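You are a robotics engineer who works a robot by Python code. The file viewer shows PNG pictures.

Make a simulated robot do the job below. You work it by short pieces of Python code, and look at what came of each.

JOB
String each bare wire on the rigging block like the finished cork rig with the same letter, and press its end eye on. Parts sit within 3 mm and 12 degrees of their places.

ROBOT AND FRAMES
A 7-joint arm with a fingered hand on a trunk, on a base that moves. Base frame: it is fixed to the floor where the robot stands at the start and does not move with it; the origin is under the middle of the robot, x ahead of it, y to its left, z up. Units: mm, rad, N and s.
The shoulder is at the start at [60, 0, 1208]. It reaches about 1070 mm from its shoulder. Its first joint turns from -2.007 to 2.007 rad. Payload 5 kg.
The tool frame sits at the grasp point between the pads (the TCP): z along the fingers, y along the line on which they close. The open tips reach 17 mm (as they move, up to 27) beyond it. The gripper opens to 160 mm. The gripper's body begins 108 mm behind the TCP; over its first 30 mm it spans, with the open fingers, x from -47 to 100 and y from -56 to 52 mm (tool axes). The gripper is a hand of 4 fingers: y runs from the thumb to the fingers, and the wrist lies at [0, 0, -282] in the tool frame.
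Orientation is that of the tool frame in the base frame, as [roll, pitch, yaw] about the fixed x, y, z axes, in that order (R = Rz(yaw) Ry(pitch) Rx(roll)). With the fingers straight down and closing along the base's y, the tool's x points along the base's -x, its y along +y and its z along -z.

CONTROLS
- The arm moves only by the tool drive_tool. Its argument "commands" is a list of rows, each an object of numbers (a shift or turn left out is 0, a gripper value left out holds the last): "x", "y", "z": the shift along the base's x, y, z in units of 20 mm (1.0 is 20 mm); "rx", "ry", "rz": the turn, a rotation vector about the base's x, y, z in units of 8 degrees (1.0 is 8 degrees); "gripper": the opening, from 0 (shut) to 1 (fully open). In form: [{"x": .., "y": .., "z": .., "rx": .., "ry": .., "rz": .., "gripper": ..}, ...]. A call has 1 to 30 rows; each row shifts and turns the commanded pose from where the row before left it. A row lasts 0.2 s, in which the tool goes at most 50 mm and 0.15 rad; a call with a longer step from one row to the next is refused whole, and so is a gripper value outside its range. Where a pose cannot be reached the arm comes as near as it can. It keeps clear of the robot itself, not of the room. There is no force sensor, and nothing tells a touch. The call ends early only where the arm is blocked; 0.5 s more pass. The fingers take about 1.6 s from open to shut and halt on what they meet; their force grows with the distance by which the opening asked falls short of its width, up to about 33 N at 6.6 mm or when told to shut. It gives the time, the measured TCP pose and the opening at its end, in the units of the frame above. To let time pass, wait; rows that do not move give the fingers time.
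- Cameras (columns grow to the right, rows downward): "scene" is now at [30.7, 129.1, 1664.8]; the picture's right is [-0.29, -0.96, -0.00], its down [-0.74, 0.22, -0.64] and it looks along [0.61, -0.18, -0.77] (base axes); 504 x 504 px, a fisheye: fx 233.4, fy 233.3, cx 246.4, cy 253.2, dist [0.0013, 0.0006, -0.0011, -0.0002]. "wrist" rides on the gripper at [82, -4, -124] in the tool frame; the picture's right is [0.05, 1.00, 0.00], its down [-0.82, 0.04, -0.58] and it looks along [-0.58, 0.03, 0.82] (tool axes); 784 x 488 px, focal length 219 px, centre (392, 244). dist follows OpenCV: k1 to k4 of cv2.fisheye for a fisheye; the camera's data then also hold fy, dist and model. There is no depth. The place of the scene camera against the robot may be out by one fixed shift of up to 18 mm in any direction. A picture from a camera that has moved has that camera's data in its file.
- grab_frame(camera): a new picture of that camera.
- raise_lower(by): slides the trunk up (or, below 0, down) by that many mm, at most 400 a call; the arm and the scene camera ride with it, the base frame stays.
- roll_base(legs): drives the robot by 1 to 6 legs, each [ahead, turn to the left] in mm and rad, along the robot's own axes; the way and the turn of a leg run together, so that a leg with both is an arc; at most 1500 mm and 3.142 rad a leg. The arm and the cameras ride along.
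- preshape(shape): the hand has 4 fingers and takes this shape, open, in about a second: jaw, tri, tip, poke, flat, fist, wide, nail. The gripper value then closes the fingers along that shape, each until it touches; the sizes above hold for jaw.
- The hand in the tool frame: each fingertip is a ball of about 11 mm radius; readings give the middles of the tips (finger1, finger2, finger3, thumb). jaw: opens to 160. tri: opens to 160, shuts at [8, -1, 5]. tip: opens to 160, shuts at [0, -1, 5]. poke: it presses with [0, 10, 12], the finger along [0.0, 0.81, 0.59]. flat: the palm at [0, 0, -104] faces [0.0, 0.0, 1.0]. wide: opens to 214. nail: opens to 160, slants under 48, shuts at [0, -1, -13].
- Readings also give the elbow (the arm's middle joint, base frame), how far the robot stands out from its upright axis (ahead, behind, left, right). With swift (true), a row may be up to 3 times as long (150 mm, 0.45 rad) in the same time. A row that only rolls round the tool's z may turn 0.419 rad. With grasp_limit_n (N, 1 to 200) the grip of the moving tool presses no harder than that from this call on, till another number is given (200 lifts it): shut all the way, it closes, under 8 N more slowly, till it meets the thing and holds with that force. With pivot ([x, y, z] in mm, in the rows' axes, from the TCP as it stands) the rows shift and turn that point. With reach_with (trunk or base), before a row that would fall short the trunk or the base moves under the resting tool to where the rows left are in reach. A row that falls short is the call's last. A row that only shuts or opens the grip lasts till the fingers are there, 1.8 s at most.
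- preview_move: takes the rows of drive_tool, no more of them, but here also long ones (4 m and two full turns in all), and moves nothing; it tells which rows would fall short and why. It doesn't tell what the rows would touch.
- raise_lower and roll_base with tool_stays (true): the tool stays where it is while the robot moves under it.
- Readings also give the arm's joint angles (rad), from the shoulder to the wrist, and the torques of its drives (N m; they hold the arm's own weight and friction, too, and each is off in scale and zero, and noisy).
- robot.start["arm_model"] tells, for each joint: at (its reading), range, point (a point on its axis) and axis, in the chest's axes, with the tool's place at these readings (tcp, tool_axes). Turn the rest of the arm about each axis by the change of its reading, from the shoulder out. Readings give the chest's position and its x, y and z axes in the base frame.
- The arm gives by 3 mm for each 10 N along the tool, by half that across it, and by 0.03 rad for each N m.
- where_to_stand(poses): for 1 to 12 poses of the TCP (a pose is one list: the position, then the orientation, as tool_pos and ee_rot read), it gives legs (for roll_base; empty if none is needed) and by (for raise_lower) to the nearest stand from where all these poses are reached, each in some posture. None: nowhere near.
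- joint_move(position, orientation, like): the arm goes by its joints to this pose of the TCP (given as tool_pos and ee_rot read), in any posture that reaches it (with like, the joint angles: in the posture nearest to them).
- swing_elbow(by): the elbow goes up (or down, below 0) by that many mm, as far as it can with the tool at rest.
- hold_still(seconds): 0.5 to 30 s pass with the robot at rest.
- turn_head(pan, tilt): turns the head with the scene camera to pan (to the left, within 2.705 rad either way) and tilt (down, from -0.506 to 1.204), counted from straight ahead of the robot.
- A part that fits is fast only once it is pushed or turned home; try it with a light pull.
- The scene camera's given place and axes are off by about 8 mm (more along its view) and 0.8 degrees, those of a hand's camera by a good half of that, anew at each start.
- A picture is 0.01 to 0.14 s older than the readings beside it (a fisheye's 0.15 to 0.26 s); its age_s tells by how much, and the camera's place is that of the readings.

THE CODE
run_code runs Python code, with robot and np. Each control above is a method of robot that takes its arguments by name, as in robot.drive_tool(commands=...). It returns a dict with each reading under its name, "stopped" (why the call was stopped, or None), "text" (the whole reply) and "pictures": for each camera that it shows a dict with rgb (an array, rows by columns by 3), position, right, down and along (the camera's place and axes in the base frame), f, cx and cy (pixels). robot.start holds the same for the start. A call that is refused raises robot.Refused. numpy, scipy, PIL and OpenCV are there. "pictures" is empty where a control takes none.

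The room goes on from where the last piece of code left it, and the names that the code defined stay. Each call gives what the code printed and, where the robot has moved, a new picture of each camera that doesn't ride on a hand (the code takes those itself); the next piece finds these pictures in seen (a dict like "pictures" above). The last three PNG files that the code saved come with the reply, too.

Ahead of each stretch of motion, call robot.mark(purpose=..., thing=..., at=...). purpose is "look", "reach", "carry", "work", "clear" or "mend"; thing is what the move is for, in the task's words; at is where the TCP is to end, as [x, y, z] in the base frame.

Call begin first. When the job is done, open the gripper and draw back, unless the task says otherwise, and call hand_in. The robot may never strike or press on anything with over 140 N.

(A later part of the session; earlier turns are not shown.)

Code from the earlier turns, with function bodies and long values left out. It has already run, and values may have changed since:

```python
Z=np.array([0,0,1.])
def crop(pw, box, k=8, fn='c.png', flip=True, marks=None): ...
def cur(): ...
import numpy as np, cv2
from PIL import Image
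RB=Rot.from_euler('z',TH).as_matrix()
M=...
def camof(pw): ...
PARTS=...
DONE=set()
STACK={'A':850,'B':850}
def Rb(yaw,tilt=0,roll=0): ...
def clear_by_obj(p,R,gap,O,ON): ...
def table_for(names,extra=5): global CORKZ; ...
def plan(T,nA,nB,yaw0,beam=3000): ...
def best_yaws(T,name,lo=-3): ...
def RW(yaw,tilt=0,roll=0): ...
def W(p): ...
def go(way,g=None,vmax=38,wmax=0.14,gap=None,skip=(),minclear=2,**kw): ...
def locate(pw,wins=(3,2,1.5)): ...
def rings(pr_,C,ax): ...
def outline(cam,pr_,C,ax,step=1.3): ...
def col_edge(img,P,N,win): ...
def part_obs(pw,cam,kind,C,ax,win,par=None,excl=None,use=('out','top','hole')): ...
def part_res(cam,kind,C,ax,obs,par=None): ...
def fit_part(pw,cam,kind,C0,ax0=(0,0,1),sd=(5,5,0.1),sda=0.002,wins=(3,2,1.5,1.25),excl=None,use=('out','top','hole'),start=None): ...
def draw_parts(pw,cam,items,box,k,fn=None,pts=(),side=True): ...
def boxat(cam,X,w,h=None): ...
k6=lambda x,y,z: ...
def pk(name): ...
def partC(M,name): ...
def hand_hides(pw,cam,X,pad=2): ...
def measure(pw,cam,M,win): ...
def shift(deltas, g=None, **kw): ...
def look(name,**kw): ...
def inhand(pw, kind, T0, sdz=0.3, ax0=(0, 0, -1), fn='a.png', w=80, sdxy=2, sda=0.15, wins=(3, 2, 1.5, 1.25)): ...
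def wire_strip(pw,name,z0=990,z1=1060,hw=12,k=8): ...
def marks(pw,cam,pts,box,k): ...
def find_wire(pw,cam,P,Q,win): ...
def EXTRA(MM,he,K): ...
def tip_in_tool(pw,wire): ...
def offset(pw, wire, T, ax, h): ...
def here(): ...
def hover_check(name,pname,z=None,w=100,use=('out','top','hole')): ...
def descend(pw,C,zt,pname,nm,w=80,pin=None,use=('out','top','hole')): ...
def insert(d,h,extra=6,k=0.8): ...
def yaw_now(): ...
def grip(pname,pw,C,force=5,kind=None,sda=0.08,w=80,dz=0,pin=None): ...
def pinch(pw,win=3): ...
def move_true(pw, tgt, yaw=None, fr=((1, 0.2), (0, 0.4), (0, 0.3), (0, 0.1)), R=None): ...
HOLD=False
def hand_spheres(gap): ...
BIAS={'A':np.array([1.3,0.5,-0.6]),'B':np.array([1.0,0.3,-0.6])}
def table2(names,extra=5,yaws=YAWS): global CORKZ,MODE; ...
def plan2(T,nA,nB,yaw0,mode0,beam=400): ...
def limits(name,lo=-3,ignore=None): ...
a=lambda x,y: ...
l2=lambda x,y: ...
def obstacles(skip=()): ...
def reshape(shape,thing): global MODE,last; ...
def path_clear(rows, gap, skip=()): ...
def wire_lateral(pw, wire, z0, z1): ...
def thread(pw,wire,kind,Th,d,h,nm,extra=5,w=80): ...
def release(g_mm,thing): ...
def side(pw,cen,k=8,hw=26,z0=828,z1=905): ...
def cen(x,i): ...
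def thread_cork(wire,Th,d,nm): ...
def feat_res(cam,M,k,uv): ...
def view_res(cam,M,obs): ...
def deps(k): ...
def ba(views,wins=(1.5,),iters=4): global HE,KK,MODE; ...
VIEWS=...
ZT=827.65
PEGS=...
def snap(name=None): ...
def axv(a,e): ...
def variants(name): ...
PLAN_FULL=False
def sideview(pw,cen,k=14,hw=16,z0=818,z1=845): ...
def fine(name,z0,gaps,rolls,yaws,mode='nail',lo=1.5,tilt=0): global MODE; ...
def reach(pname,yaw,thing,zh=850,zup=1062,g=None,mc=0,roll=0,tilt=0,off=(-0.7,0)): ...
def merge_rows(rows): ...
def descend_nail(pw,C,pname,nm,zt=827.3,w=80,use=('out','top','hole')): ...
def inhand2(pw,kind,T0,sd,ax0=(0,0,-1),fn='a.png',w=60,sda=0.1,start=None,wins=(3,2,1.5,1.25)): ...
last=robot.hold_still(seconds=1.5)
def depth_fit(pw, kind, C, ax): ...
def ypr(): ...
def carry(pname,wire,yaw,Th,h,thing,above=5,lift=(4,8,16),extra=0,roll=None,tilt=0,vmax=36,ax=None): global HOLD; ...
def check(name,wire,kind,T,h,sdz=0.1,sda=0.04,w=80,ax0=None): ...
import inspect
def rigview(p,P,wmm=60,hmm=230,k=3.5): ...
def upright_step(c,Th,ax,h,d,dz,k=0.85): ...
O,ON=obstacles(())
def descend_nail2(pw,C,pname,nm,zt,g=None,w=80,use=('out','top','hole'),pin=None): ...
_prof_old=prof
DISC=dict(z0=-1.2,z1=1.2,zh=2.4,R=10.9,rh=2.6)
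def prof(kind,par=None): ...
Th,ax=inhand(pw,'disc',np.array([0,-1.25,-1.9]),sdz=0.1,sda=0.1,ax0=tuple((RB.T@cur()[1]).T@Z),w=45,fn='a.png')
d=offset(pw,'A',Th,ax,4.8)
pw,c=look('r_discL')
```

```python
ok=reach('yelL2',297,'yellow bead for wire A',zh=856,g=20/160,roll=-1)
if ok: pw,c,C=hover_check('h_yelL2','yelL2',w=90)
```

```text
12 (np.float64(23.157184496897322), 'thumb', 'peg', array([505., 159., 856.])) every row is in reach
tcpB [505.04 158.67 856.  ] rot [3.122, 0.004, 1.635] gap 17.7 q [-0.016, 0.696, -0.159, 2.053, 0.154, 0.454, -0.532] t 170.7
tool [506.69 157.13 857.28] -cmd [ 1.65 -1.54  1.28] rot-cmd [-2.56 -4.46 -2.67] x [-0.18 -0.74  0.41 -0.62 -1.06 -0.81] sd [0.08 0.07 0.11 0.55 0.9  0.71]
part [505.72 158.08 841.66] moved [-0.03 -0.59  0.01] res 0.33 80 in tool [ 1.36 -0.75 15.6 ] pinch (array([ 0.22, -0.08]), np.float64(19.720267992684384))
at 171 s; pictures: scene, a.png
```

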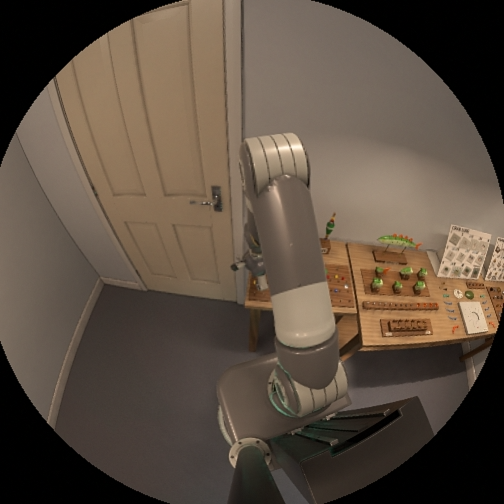

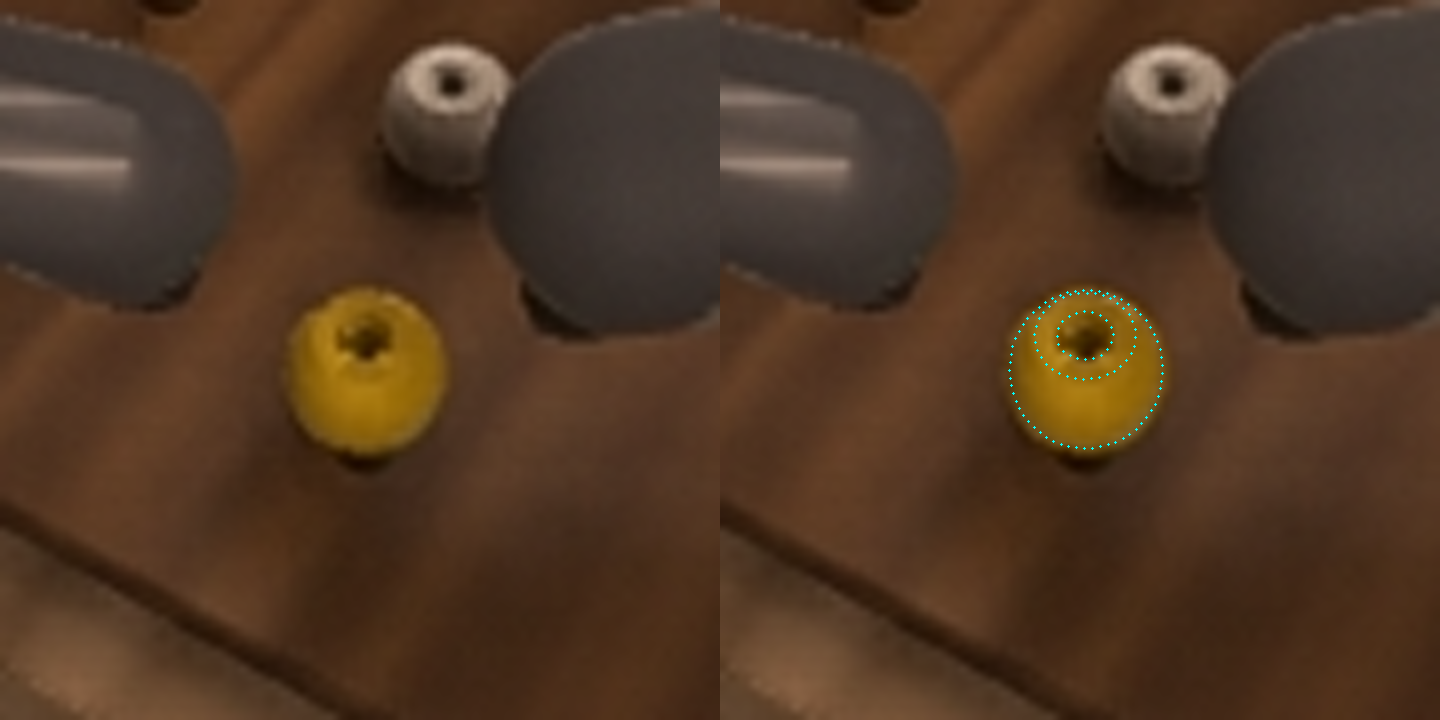

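```python
PINB=np.array([0.2,-0.8,0])
pw,c,C2=descend_nail2(pw,C,'yelL2','d_yelL2',829.3,pin=PINB)
print(last['fingertips'],last['finger_gap'])
```

```text
tool [506.13 158.43 828.89] -cmd [ 1.01 -1.43  0.87] rot-cmd [-0.25 -4.45 -2.76] x [ 0.08 -0.6   0.06 -0.98  0.72 -0.57] sd [0.06 0.07 0.1  1.23 0.83 0.78]
part [505.29 158.15 841.68] moved [-0.43  0.07  0.03] res 0.34 94 in tool [  0.07  -0.66 -12.81] pinch (array([ 0.71, -1.75]), np.float64(15.856996840800477))
[[30.4, 124.2, -14.6], [0.1, 20.0, -12.8], [-30.0, 124.3, -15.3], [0.1, -21.6, -14.5]] 17.7
at 172 s; pictures: scene, a.png
```

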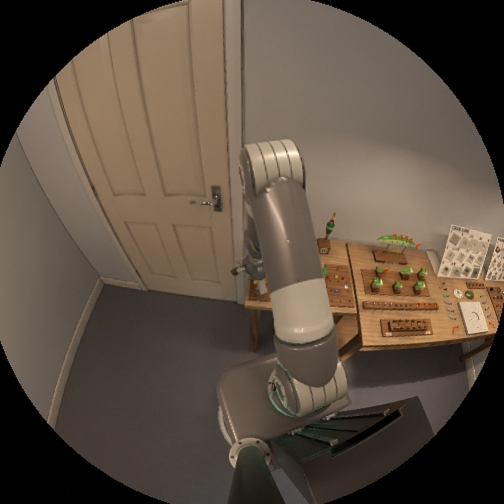

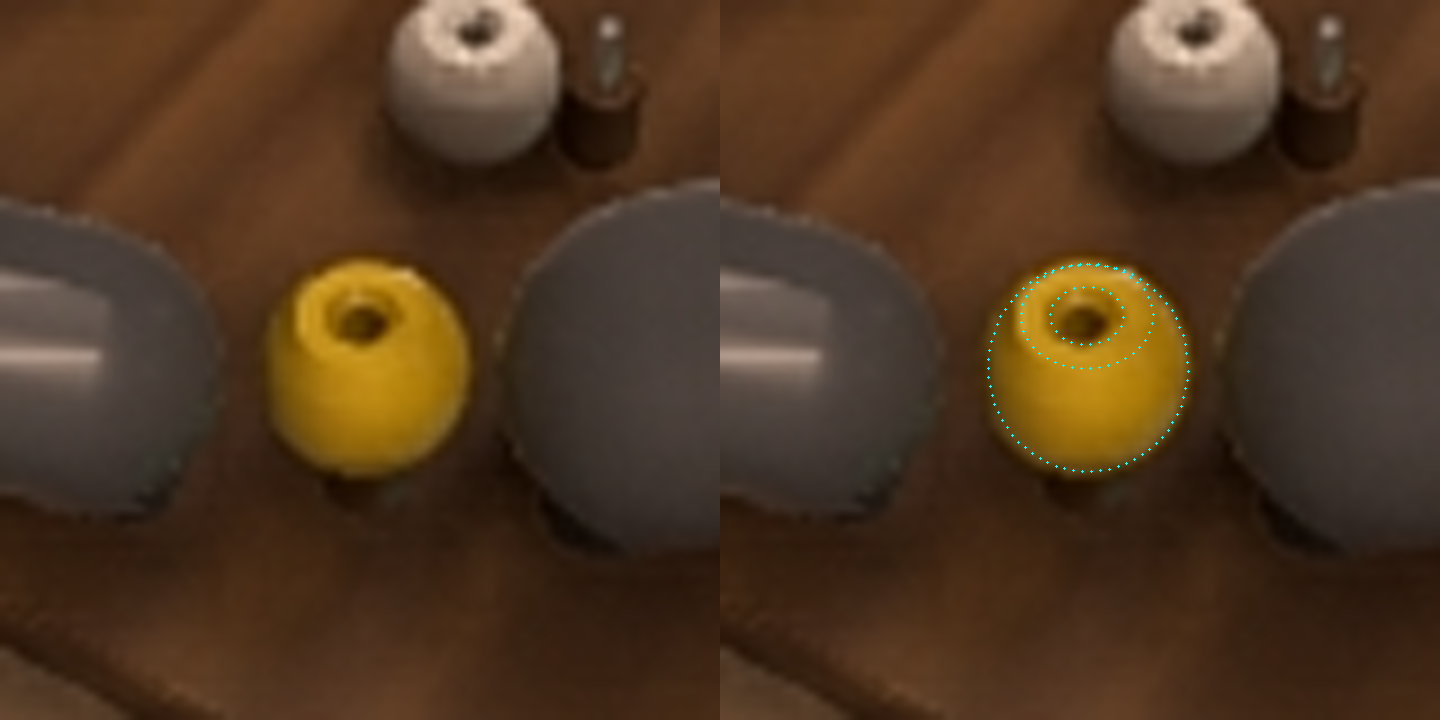

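```python
Th,ax=grip('yelL2',pw,C2,force=4,pin=PINB)
```

```text
gap 11.1 [0.4, 16.2, -11.8] [0.5, -19.1, -13.3]
tool [506.12 158.37 828.99] -cmd [ 1.01 -1.5   0.97] rot-cmd [-1.   -4.66 -2.6 ] x [ 0.06 -0.67  0.03 -0.86  0.2  -0.73] sd [0.07 0.07 0.13 1.32 0.9  0.77]
expected [  0.13  -0.61 -12.7 ]
in hand [ -0.35  -0.69 -12.74] axis [-0.02  0.04 -1.  ] tilt deg 2.6 res 0.32 73
at 173 s; pictures: scene, b.png
```

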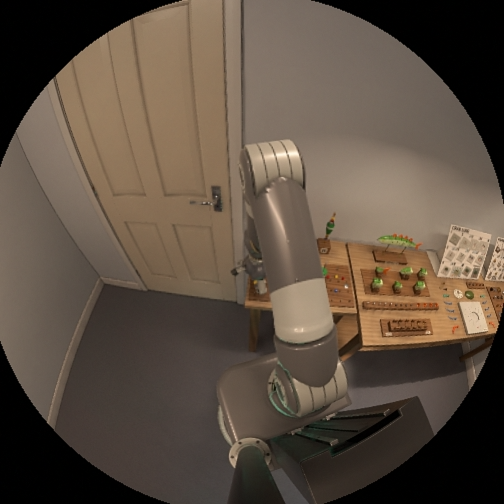

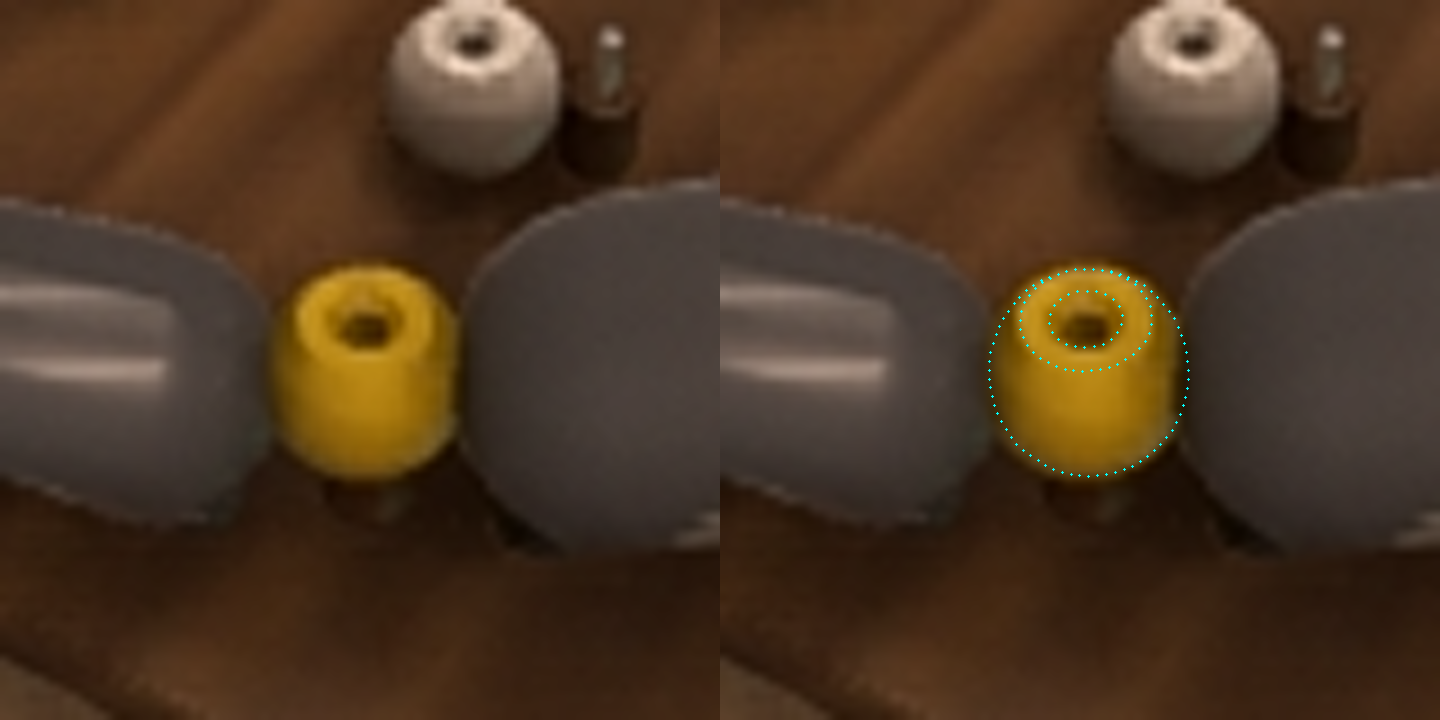

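```python
BIAS['A']=np.array([1.5,-0.8,0.5])
ok=carry('yelL2','A',265,Th,12,'yellow bead for wire A',lift=(4,8,16))
if ok: pw,c,Th,ax,d=check('w_yelL2','A','bead',Th,12)
```

```text
16 (np.float64(26.695876381136294), 'finger', 'peg', array([505., 160., 864.])) every row is in reach
tcpB [ 504.17    4.74 1025.42] rot [3.123, -0.002, 1.075] gap 11.0 q [0.021, 0.33, -0.489, 2.101, 0.003, 0.862, -0.387] t 176.5
tool [ 505.57    4.89 1025.72] -cmd [1.4  0.16 0.3 ] rot-cmd [-0.8  -1.14 -2.34] x [-0.25  0.94 -0.43 -2.7   1.06  0.41] sd [0.1  0.19 0.19 0.79 0.6  0.52]
in hand [ -0.6   -0.22 -12.75] axis [ 0.03 -0.03 -1.  ] tilt deg 3.3 res 0.31 78
offset [-0.62 -0.45 -4.83] in tool [-0.49 -0.67  4.82] gap 11.0
at 177 s; pictures: scene, a.png
```

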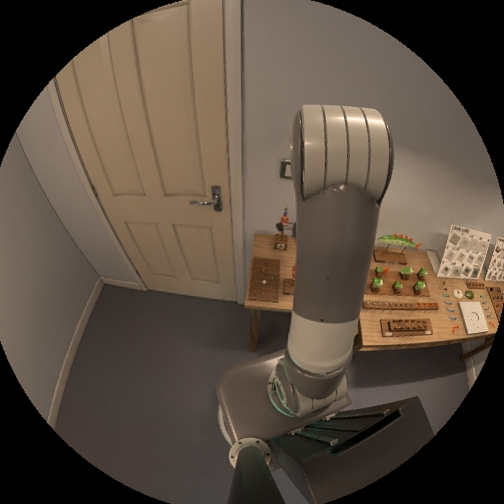

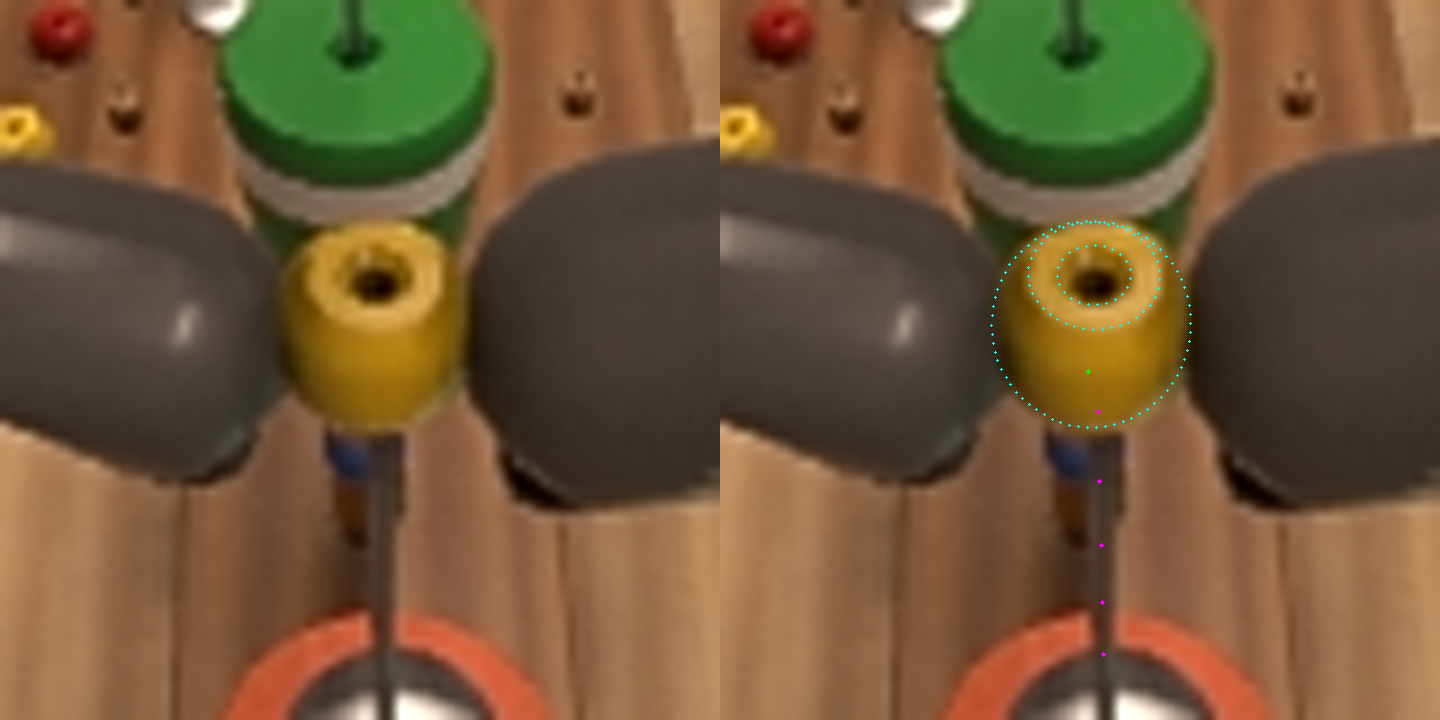

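```python
ok=thread(pw,'A','bead',Th,d,12,'t_yelL2',extra=4)
fine('wh2',827.0,(17,10),(0,-3,-6),range(35,376,5),lo=-1)
fine('redR2',827.0,(17,10),(0,-3),range(35,376,5),lo=0.5)
fine('redR1',827.0,(17,10),(0,-3),range(35,376,5),lo=0.5)
fine('yelR',827.0,(17,10),(0,-3),range(35,376,5),lo=0.5)
fine('discR',828.2,(24,13),(-2,-5),range(35,376,5),lo=-0.5)
```

```text
lateral 0.66 -0.67 d [-0.62 -0.45 -4.83]
tool [ 505.86    4.62 1004.68] -cmd [2.18 0.24 0.09] rot-cmd [ 2.01 -0.97 -1.2 ] x [ 0.53  0.51  0.02 -2.97  2.07 -0.66] sd [0.08 0.17 0.16 0.74 0.54 0.49]
in hand [ -0.68  -0.39 -12.76] axis [ 0.05 -0.03 -1.  ] tilt deg 3.6 res 0.22 82
offset [-0.71 -0.03 16.19] in tool [ -0.1   -0.45 -16.2 ] gap 11.1
threaded
wh2 0 
wh2 -3 240:-0.8(thu-peg)
wh2 -6 240:-0.5(thu-peg)
redR2 0 250:0.5(thu-peg) 255:1.9(thu-discR)
redR2 -3 255:1.1(thu-discR)
redR1 0 
redR1 -3 170:0.5(pal-corkB)
yelR 0 
yelR -3 
discR -2 
discR -5 315:0.4(fin-peg)
at 178 s; pictures: scene, a.png, thr.png
```

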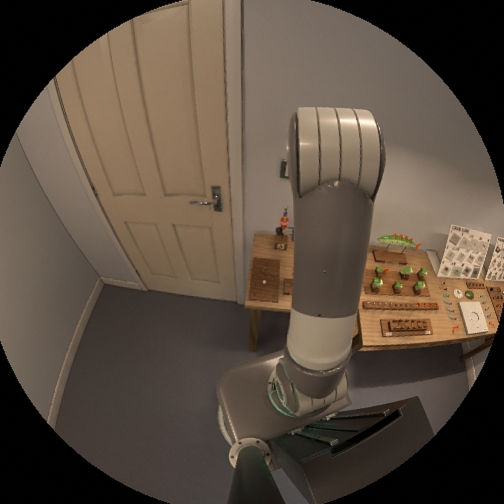

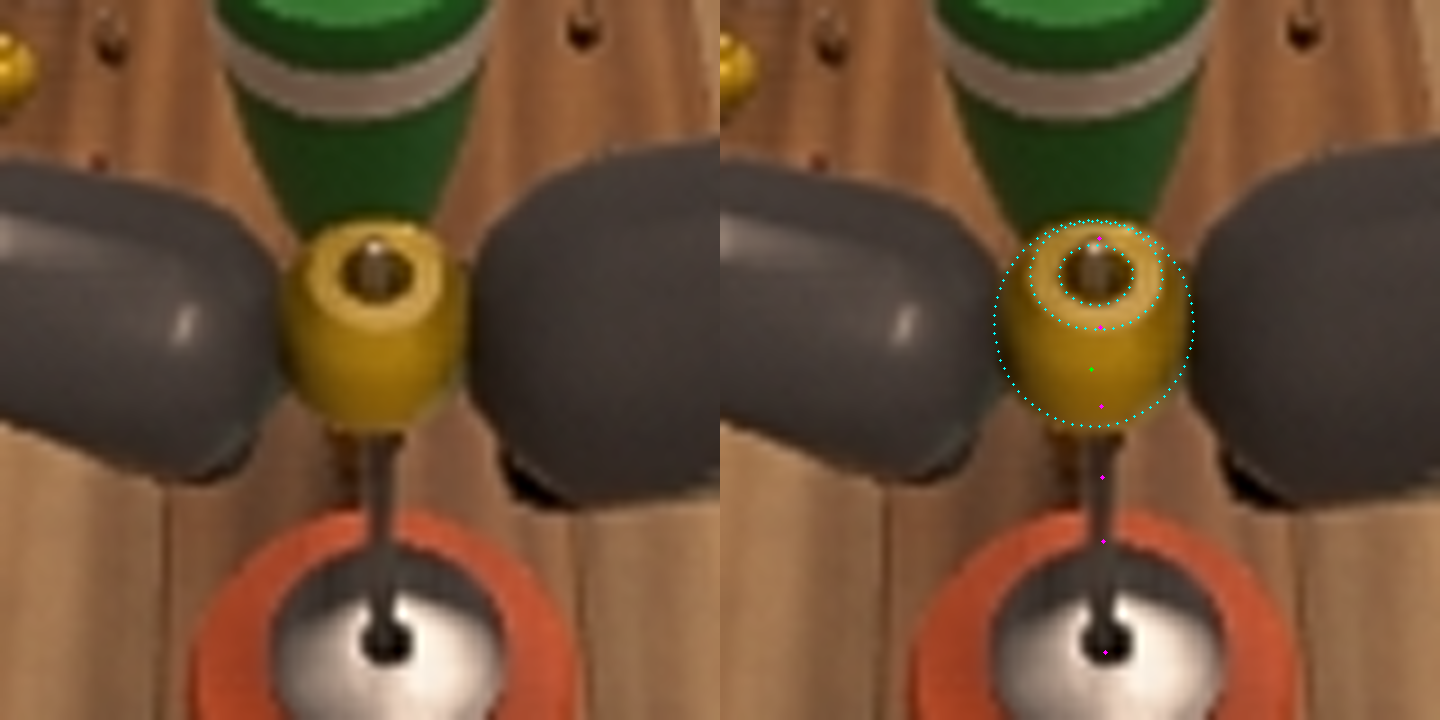

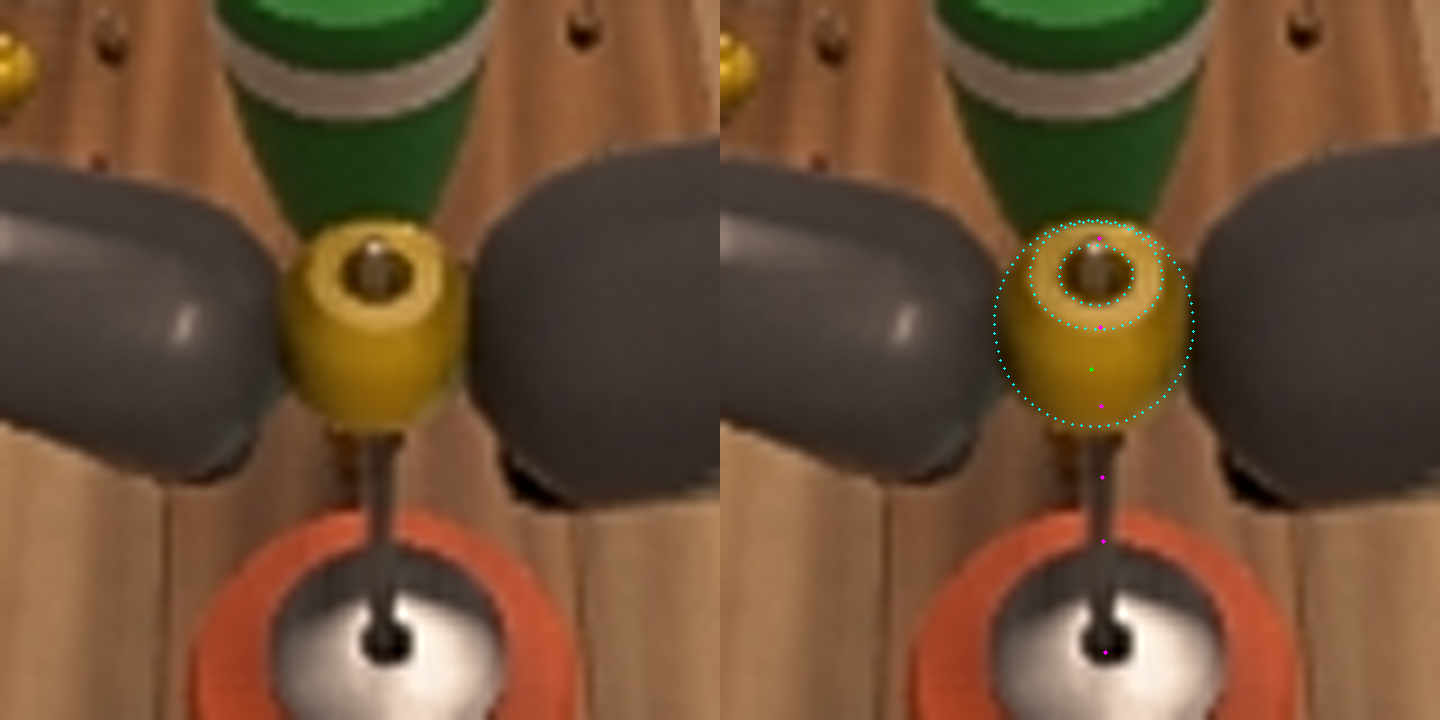

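```python
print(HOLD,PLAN_FULL,DONE)
fine('wh2',827.0,(17,10),(0,-3),range(35,376,5),lo=-6)
import matplotlib; matplotlib.use('Agg'); import matplotlib.pyplot as plt
fig,axs=plt.subplots(1,2,figsize=(15,9)); O,ON=obstacles(())
for a,(v0,v1) in zip(axs,((20,200),(-300,-120))):
    for o,n in zip(O,ON):
        if n in('block',): continue
        a.add_patch(plt.Circle((-o[1],o[0]),o[4],fill=False,color='k' if n=='peg' else 'r'))
        if n!='peg' and v0<o[1]<v1 and 430<o[0]<650: a.text(-o[1]+8,o[0],n)
    a.set_xlim(-v1,-v0); a.set_ylim(430,650); a.set_aspect('equal'); a.grid()
plt.tight_layout(); plt.savefig('a.png',dpi=90)
```

```text
False False {'brassR3', 'orange', 'redL', 'discL', 'brassL', 'wh1', 'brassR2', 'green', 'brassR1', 'yelL2', 'yelL1', 'blue2'}
wh2 0 140:-5.7(fin-peg) 230:-5.6(fin-eye2) 235:-2.1(fin-eye2) 240:-1.0(thu-peg) 245:-1.9(thu-peg) 250:-3.4(fin-peg) 255:-5.5(fin-peg) 275:-6.0(thu-peg) 305:-6.0(thu-peg) 310:-5.5(thu-peg) 315:-5.0(thu-peg) 320:-4.3(thu-peg) 325:-3.5(thu-peg) 330:-2.7(thu-peg) 335:-5.5(thu-peg) 360:-4.5(thu-peg) 365:-4.7(fin-peg)
wh2 -3 140:-5.6(thu-peg) 230:-5.7(fin-eye2) 235:-2.1(fin-eye2) 240:-0.8(thu-peg) 245:-1.7(thu-peg) 250:-2.5(thu-peg) 255:-3.4(fin-peg) 260:-4.4(fin-peg) 265:-4.9(fin-peg) 270:-5.4(thu-peg) 275:-5.9(thu-peg) 305:-5.9(thu-peg) 310:-5.4(thu-peg) 315:-4.8(thu-peg) 320:-4.1(thu-peg) 325:-3.4(thu-peg) 330:-3.5(thu-peg) 360:-5.7(thu-peg) 365:-3.0(fin-peg) 370:-4.8(fin-peg)
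Traceback (most recent call last):
  File "code128", line 3, in <module>
    import matplotlib; matplotlib.use('Agg'); import matplotlib.pyplot as plt
    ^^^^^^^^^^^^^^^^^
ModuleNotFoundError: No module named 'matplotlib'
at 178 s; pictures: none, as the robot has not moved
```

```python
def mapdraw(v0,v1,hand=None,skip=(),k=3.6,u0=430,u1=650,zmax=846):
    O,ON=obstacles(skip); im=np.full((int((u1-u0)*k),int((v1-v0)*k),3),255,np.uint8)
    P=lambda u,v:(int((v1-v)*k),int((u1-u)*k))
    if hand:
        p,R,g=hand; S,N=hand_spheres(g); Cc=p+S[:,:3]@R.T
        for cc,r in zip(Cc,S[:,3]):
            for zz,col in ((ZT+14,(190,210,255)),(ZT+8,(120,150,255))):
                dz=max(cc[2]-zz,0)
                if dz<r: cv2.circle(im,P(*cc[:2]),int(np.sqrt(r*r-dz*dz)*k),col,1)
    for o,n in zip(O,ON):
        cv2.circle(im,P(o[0],o[1]),int(o[4]*k),(0,0,0) if n=='peg' else (200,200,200) if n=='block' else (220,0,0),1)
        if n not in('peg','block'): cv2.putText(im,n,P(o[0],o[1]-8),0,0.45,(0,100,0))
    return im
P=PARTS['wh2'][1]
Image.fromarray(np.hstack([mapdraw(10,200,(np.r_[P[:2],827],Rb(240,0,-3),17)),mapdraw(-310,-110)])).save('a.png')
print(PEGS, PARTS['wh2'],PARTS['eye2'],PARTS['eye1'])
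```

```text
[(455.6, 78.8), (455.6, 118.7), (455.6, 158.6), (505.5, 78.8), (505.5, 118.7), (505.5, 158.6), (555.4, 78.8), (555.4, 118.7), (555.4, 158.6), (454.2, -170.6), (454.2, -210.6), (454.2, -250.5), (504.0, -170.6), (504.0, -210.6), (504.0, -250.5), (553.9, -170.6), (553.9, -210.6), (553.9, -250.5)] ('bead', array([515.91, 122.49, 833.69])) ('eye', array([539.18,  85.6 , 832.4 ])) ('eye', array([581.43, 127.48, 832.4 ]))
at 178 s; pictures: a.png
```

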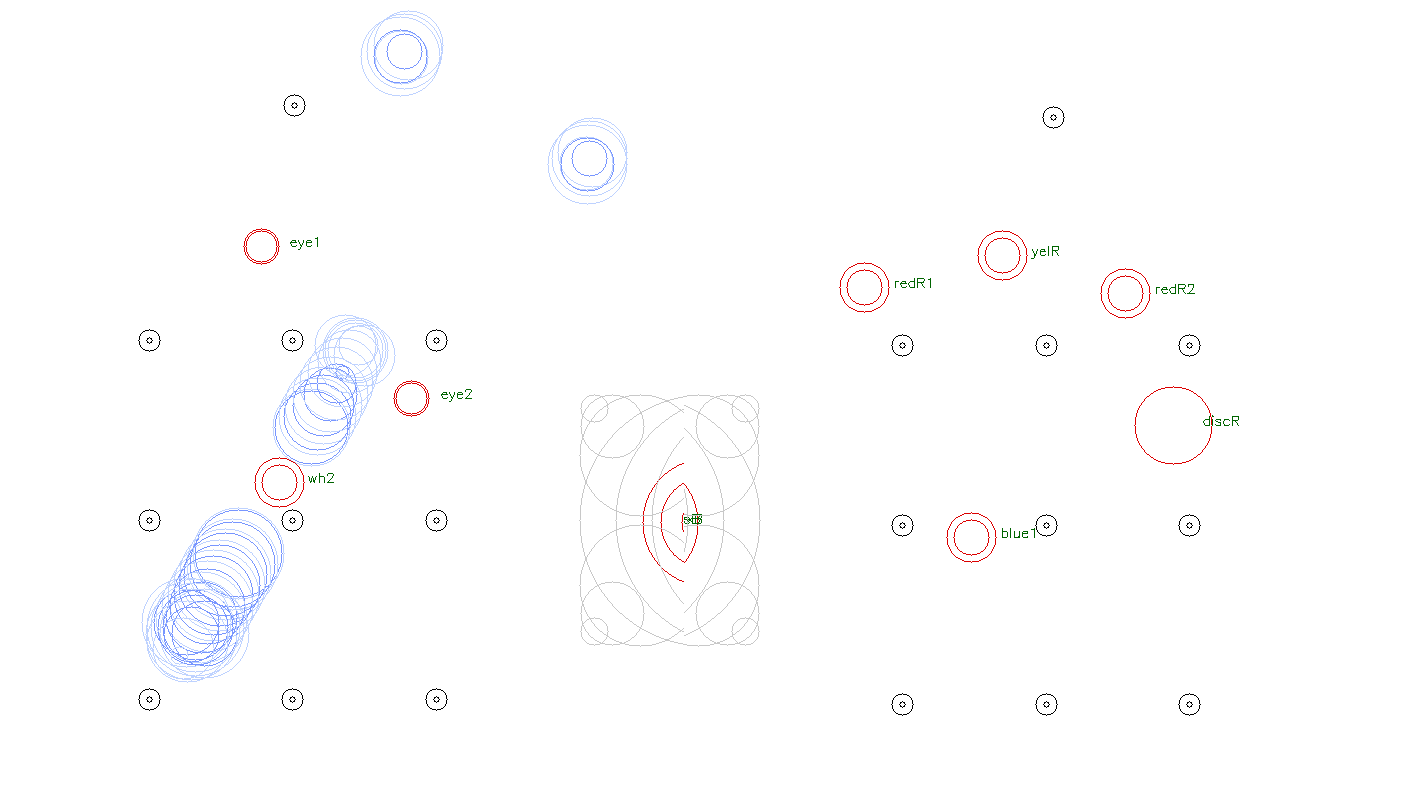

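```python
fine('redR2',827.0,(16,10),(2,0,-3),range(246,270,2),lo=0)
fine('redR2',827.0,(16,10),(0,-3),list(range(130,200,3))+list(range(300,376,3)),lo=-1)
fine('redR1',827.0,(16,10),(0,-3,-6),list(range(160,230,3))+list(range(300,376,3))+list(range(35,100,3)),lo=-2)
fine('redR1',827.0,(16,10),(0,-3,-6),range(160,230,3),lo=-2,tilt=8)
fine('redR1',827.0,(16,10),(0,-3,-6),range(160,230,3),lo=-2,tilt=-8)
```

```text
redR2 2 248:0.0(thu-peg) 250:0.7(thu-peg) 252:1.4(thu-peg) 254:2.1(thu-peg) 256:2.2(thu-discR) 258:1.6(thu-discR) 260:0.9(thu-discR) 262:0.4(thu-discR)
redR2 0 250:0.5(thu-peg) 252:1.2(thu-peg) 254:1.9(thu-peg) 256:1.6(thu-discR) 258:0.9(thu-discR) 260:0.3(thu-discR)
redR2 -3 250:0.3(thu-peg) 252:1.0(thu-peg) 254:1.6(thu-discR) 256:0.8(thu-discR) 258:0.0(thu-discR)
redR2 0 
redR2 -3 
redR1 0 160:-2.0(fin-peg) 163:-1.5(fin-peg) 166:-1.1(fin-peg) 169:-0.9(fin-peg) 172:-1.6(fin-yelR)
redR1 -3 160:-1.5(fin-peg) 163:-0.8(fin-peg) 166:-0.1(fin-peg) 169:0.6(fin-peg) 172:-0.6(pal-corkB) 86:-1.8(fin-peg)
redR1 -6 160:-1.0(fin-peg) 163:-0.4(fin-peg) 166:0.3(fin-peg) 169:-0.0(pal-corkB) 86:-1.2(fin-peg) 89:-1.9(fin-peg)
redR1 0 160:-1.6(fin-peg) 163:-1.1(fin-peg) 166:-1.0(fin-yelR)
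redR1 -3 160:-0.0(fin-peg) 163:0.7(fin-peg) 166:0.2(fin-yelR) 169:-0.9(fin-yelR) 172:-1.8(fin-yelR)
redR1 -6 160:0.5(fin-peg) 163:1.2(fin-peg) 166:1.8(fin-yelR) 169:0.9(fin-yelR) 172:-0.1(fin-yelR) 175:-1.0(fin-yelR) 178:-1.7(fin-yelR) 199:-2.0(pal-corkB)
redR1 0 
redR1 -3 
redR1 -6
at 178 s; pictures: none, as the robot has not moved
```

```python
release(21,'yellow bead for wire A'); STACK['A']+=12
pw,c=look('r_yelL2'); crop(pw,(300,190,480,370),k=4,fn='b.png')
ok=reach('redR2',255,'red bead for wire A',zh=850,g=16.5/160,roll=0.5)
if ok: pw,c,C=hover_check('h_redR2','redR2',w=120)
```

```text
gap 20.3
tool [ 505.39    4.62 1005.37] -cmd [1.72 0.24 0.77] rot-cmd [-1.12 -0.59 -1.77] x [ 0.17  0.6   0.35 -1.92  1.02 -0.23] sd [0.1  0.17 0.15 0.71 0.63 0.51]
15 (np.float64(15.08496461958579), 'thumb', 'peg', array([ 568., -233.,  850.])) every row is in reach
tcpB [ 567.64 -232.73  850.  ] rot [-3.133, -0.001, 0.9] gap 15.7 q [0.576, 0.915, -0.401, 1.667, 0.311, 0.789, -0.784] t 182.7
tool [ 568.99 -233.36  850.86] -cmd [ 1.35 -0.64  0.86] rot-cmd [ 2.35  0.91 -0.94] x [ 0.01  0.31  0.79 -0.52  1.55 -1.2 ] sd [0.06 0.07 0.08 0.85 0.7  0.81]
part [ 568.04 -232.87  833.65] moved [-0.3  -0.14 -0.  ] res 0.23 80 in tool [ 0.21 -0.86 17.23] pinch (array([ 1.03, -0.13]), np.float64(16.387727679634608))
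at 183 s; pictures: scene, b.png, a.png
```

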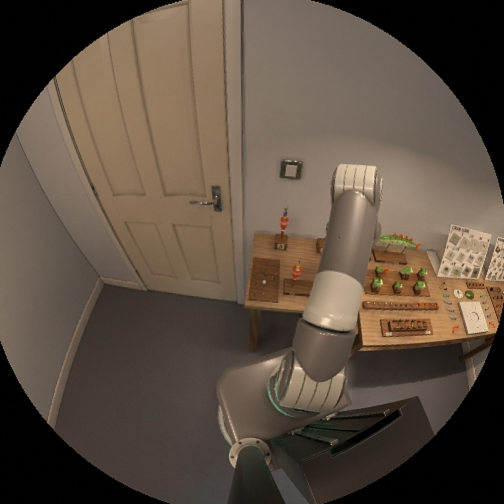

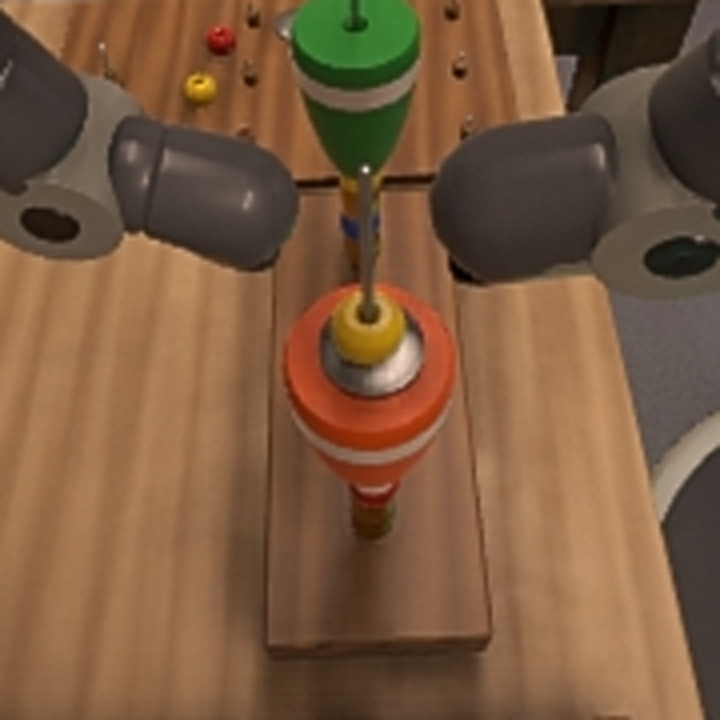

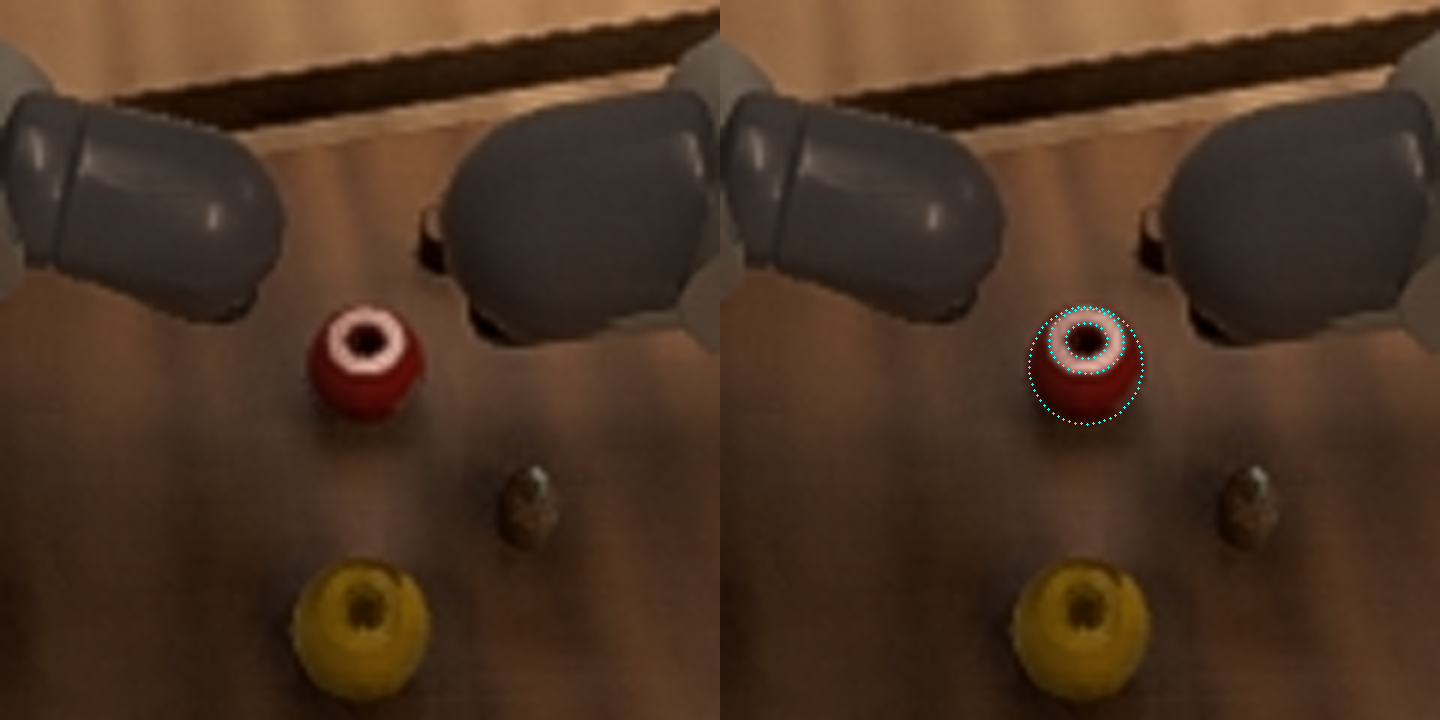

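```python
PINL=np.array([0.3,-0.9,0])
pw,c,C2=descend_nail2(pw,C,'redR2','d_redR2',827.3,pin=PINL)
print(last['fingertips'],last['finger_gap']); crop(pw,(290,200,510,360),k=6,fn='b.png');
```

```text
tool [ 569.25 -232.81  827.82] -cmd [ 1.85 -0.08  1.39] rot-cmd [ 1.9   0.38 -0.95] x [ 0.36  0.34  1.07 -0.73  1.25 -0.44] sd [0.05 0.06 0.07 0.75 0.59 0.79]
part [ 568.13 -232.99  833.64] moved [ 0.1  -0.12 -0.01] res 0.24 95 in tool [-0.46 -1.1  -5.81] pinch (array([ 1.5 , -0.37]), np.float64(16.69607984564616))
[[29.5, 125.3, -15.2], [-0.6, 18.4, -11.4], [-29.8, 124.9, -15.3], [-0.5, -21.7, -14.5]] 15.7
at 184 s; pictures: scene, a.png, b.png
```

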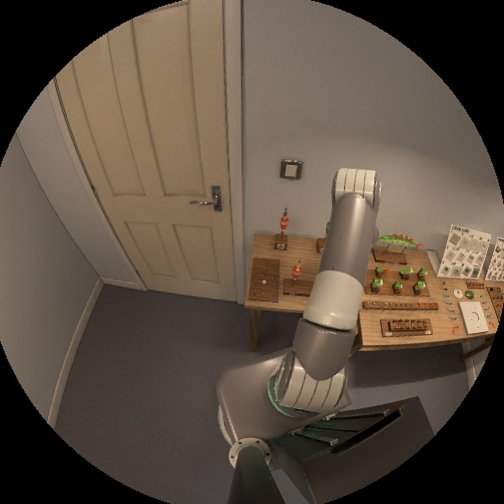

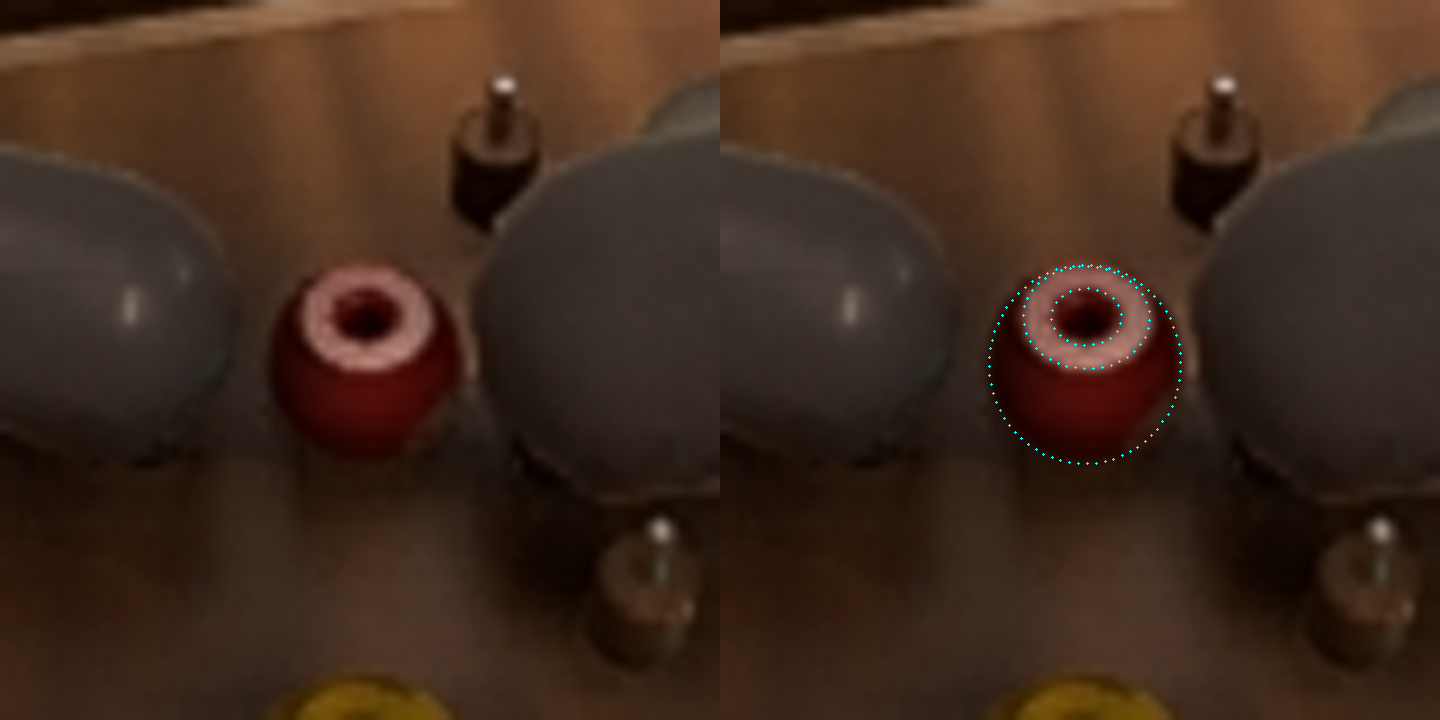

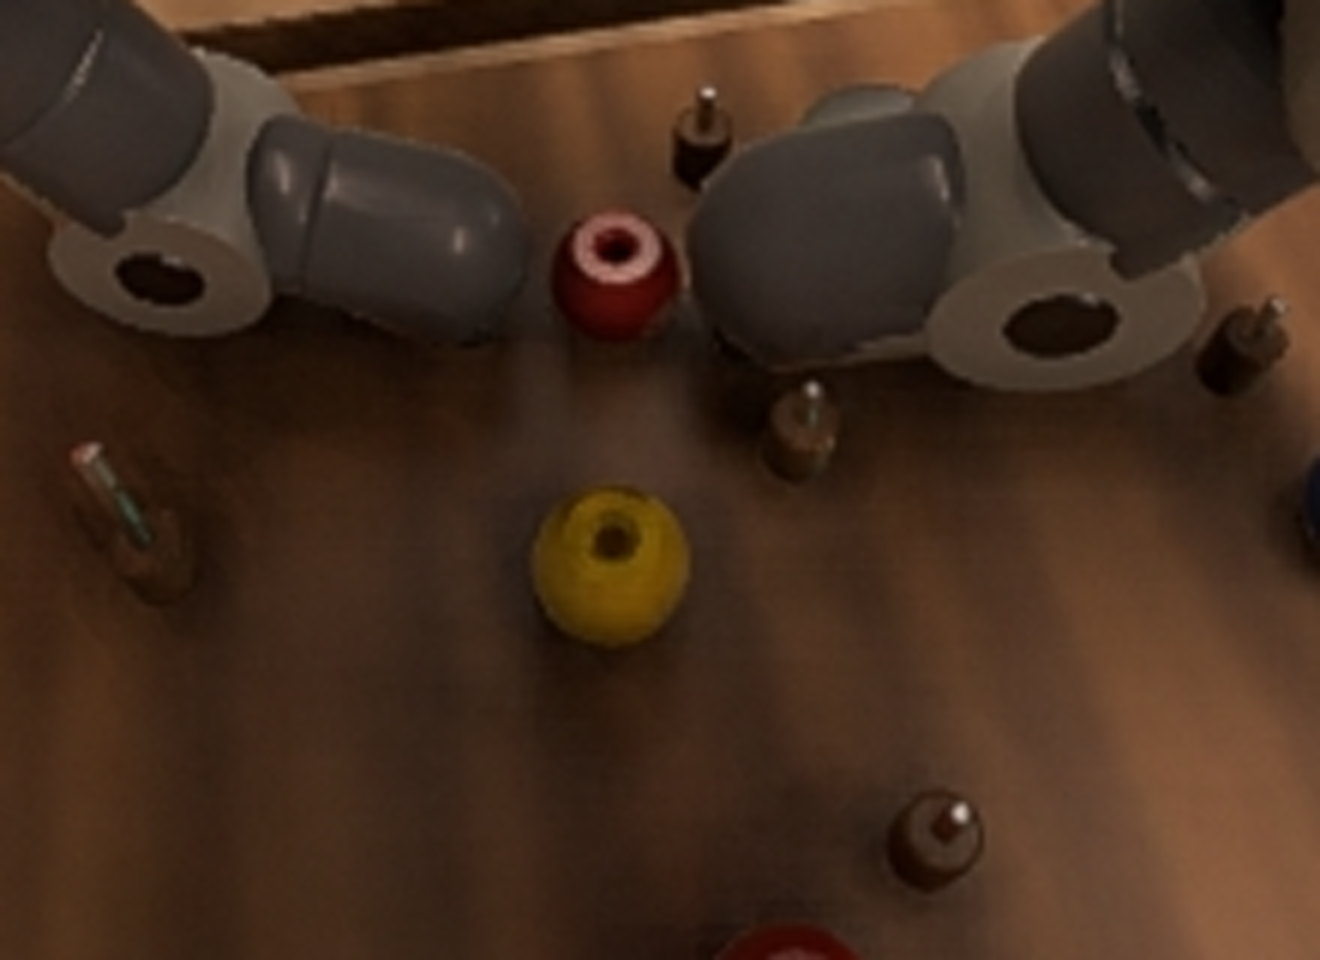

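```python
def lift_check(pname,wire,thing,Th,kind='bead',steps=(5,10,15),w=60,ax0=None):
    robot.mark(purpose='carry',thing=thing,at=list(map(float,W(M['t'+wire]+[0,0,-12]))))
    shift([(0,0,s) for s in steps]); print(last['finger_gap'],last['fingertips'])
    pw,c=look('l_'+pname,gone={pname})
    T2,ax=inhand2(pw,kind,Th,(2,2,4),w=w,sda=0.15,ax0=ax0 if ax0 is not None else tuple((RB.T@cur()[1]).T@Z),wins=(6,4,3,2,1.5,1.25))
    return pw,c,T2,ax
Th,ax=grip('redR2',pw,C2,force=3,pin=PINL,dz=-0.6)
if last['finger_gap']>6 and np.hypot(Th[0]-0.3,Th[1]+0.9)<1.8: pw,c,Th2,ax2=lift_check('redR2','A','red bead for wire A',Th)
```

```text
gap 9.7 [0.8, 14.8, -12.1] [-0.7, -18.4, -13.8]
tool [ 568.47 -233.2   827.6 ] -cmd [1.39 0.12 1.77] rot-cmd [ 0.83  1.06 -1.08] x [ 0.39  0.21  0.93 -0.16  1.6  -0.29] sd [0.06 0.06 0.06 0.75 0.6  0.78]
expected [ 0.12 -0.44 -6.04]
in hand [-0.13 -1.31 -6.04] axis [ 0.01  0.02 -1.  ] tilt deg 1.4 res 0.24 74
9.3 [[29.7, 110.8, -3.9], [0.8, 14.8, -12.1], [-30.2, 110.2, -3.6], [-0.7, -18.4, -13.8]]
tool [ 568.54 -233.95  857.91] -cmd [ 1.46 -0.63  2.07] rot-cmd [-0.29  1.17  1.38] x [ 0.14 -0.05  0.51  0.35  1.93 -0.75] sd [0.07 0.08 0.08 0.95 0.71 0.84]
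in hand [-2.93 -0.71 -1.02] axis [ 0.27  0.05 -0.96] res 0.28 53
at 186 s; pictures: scene, b.png, a.png
```

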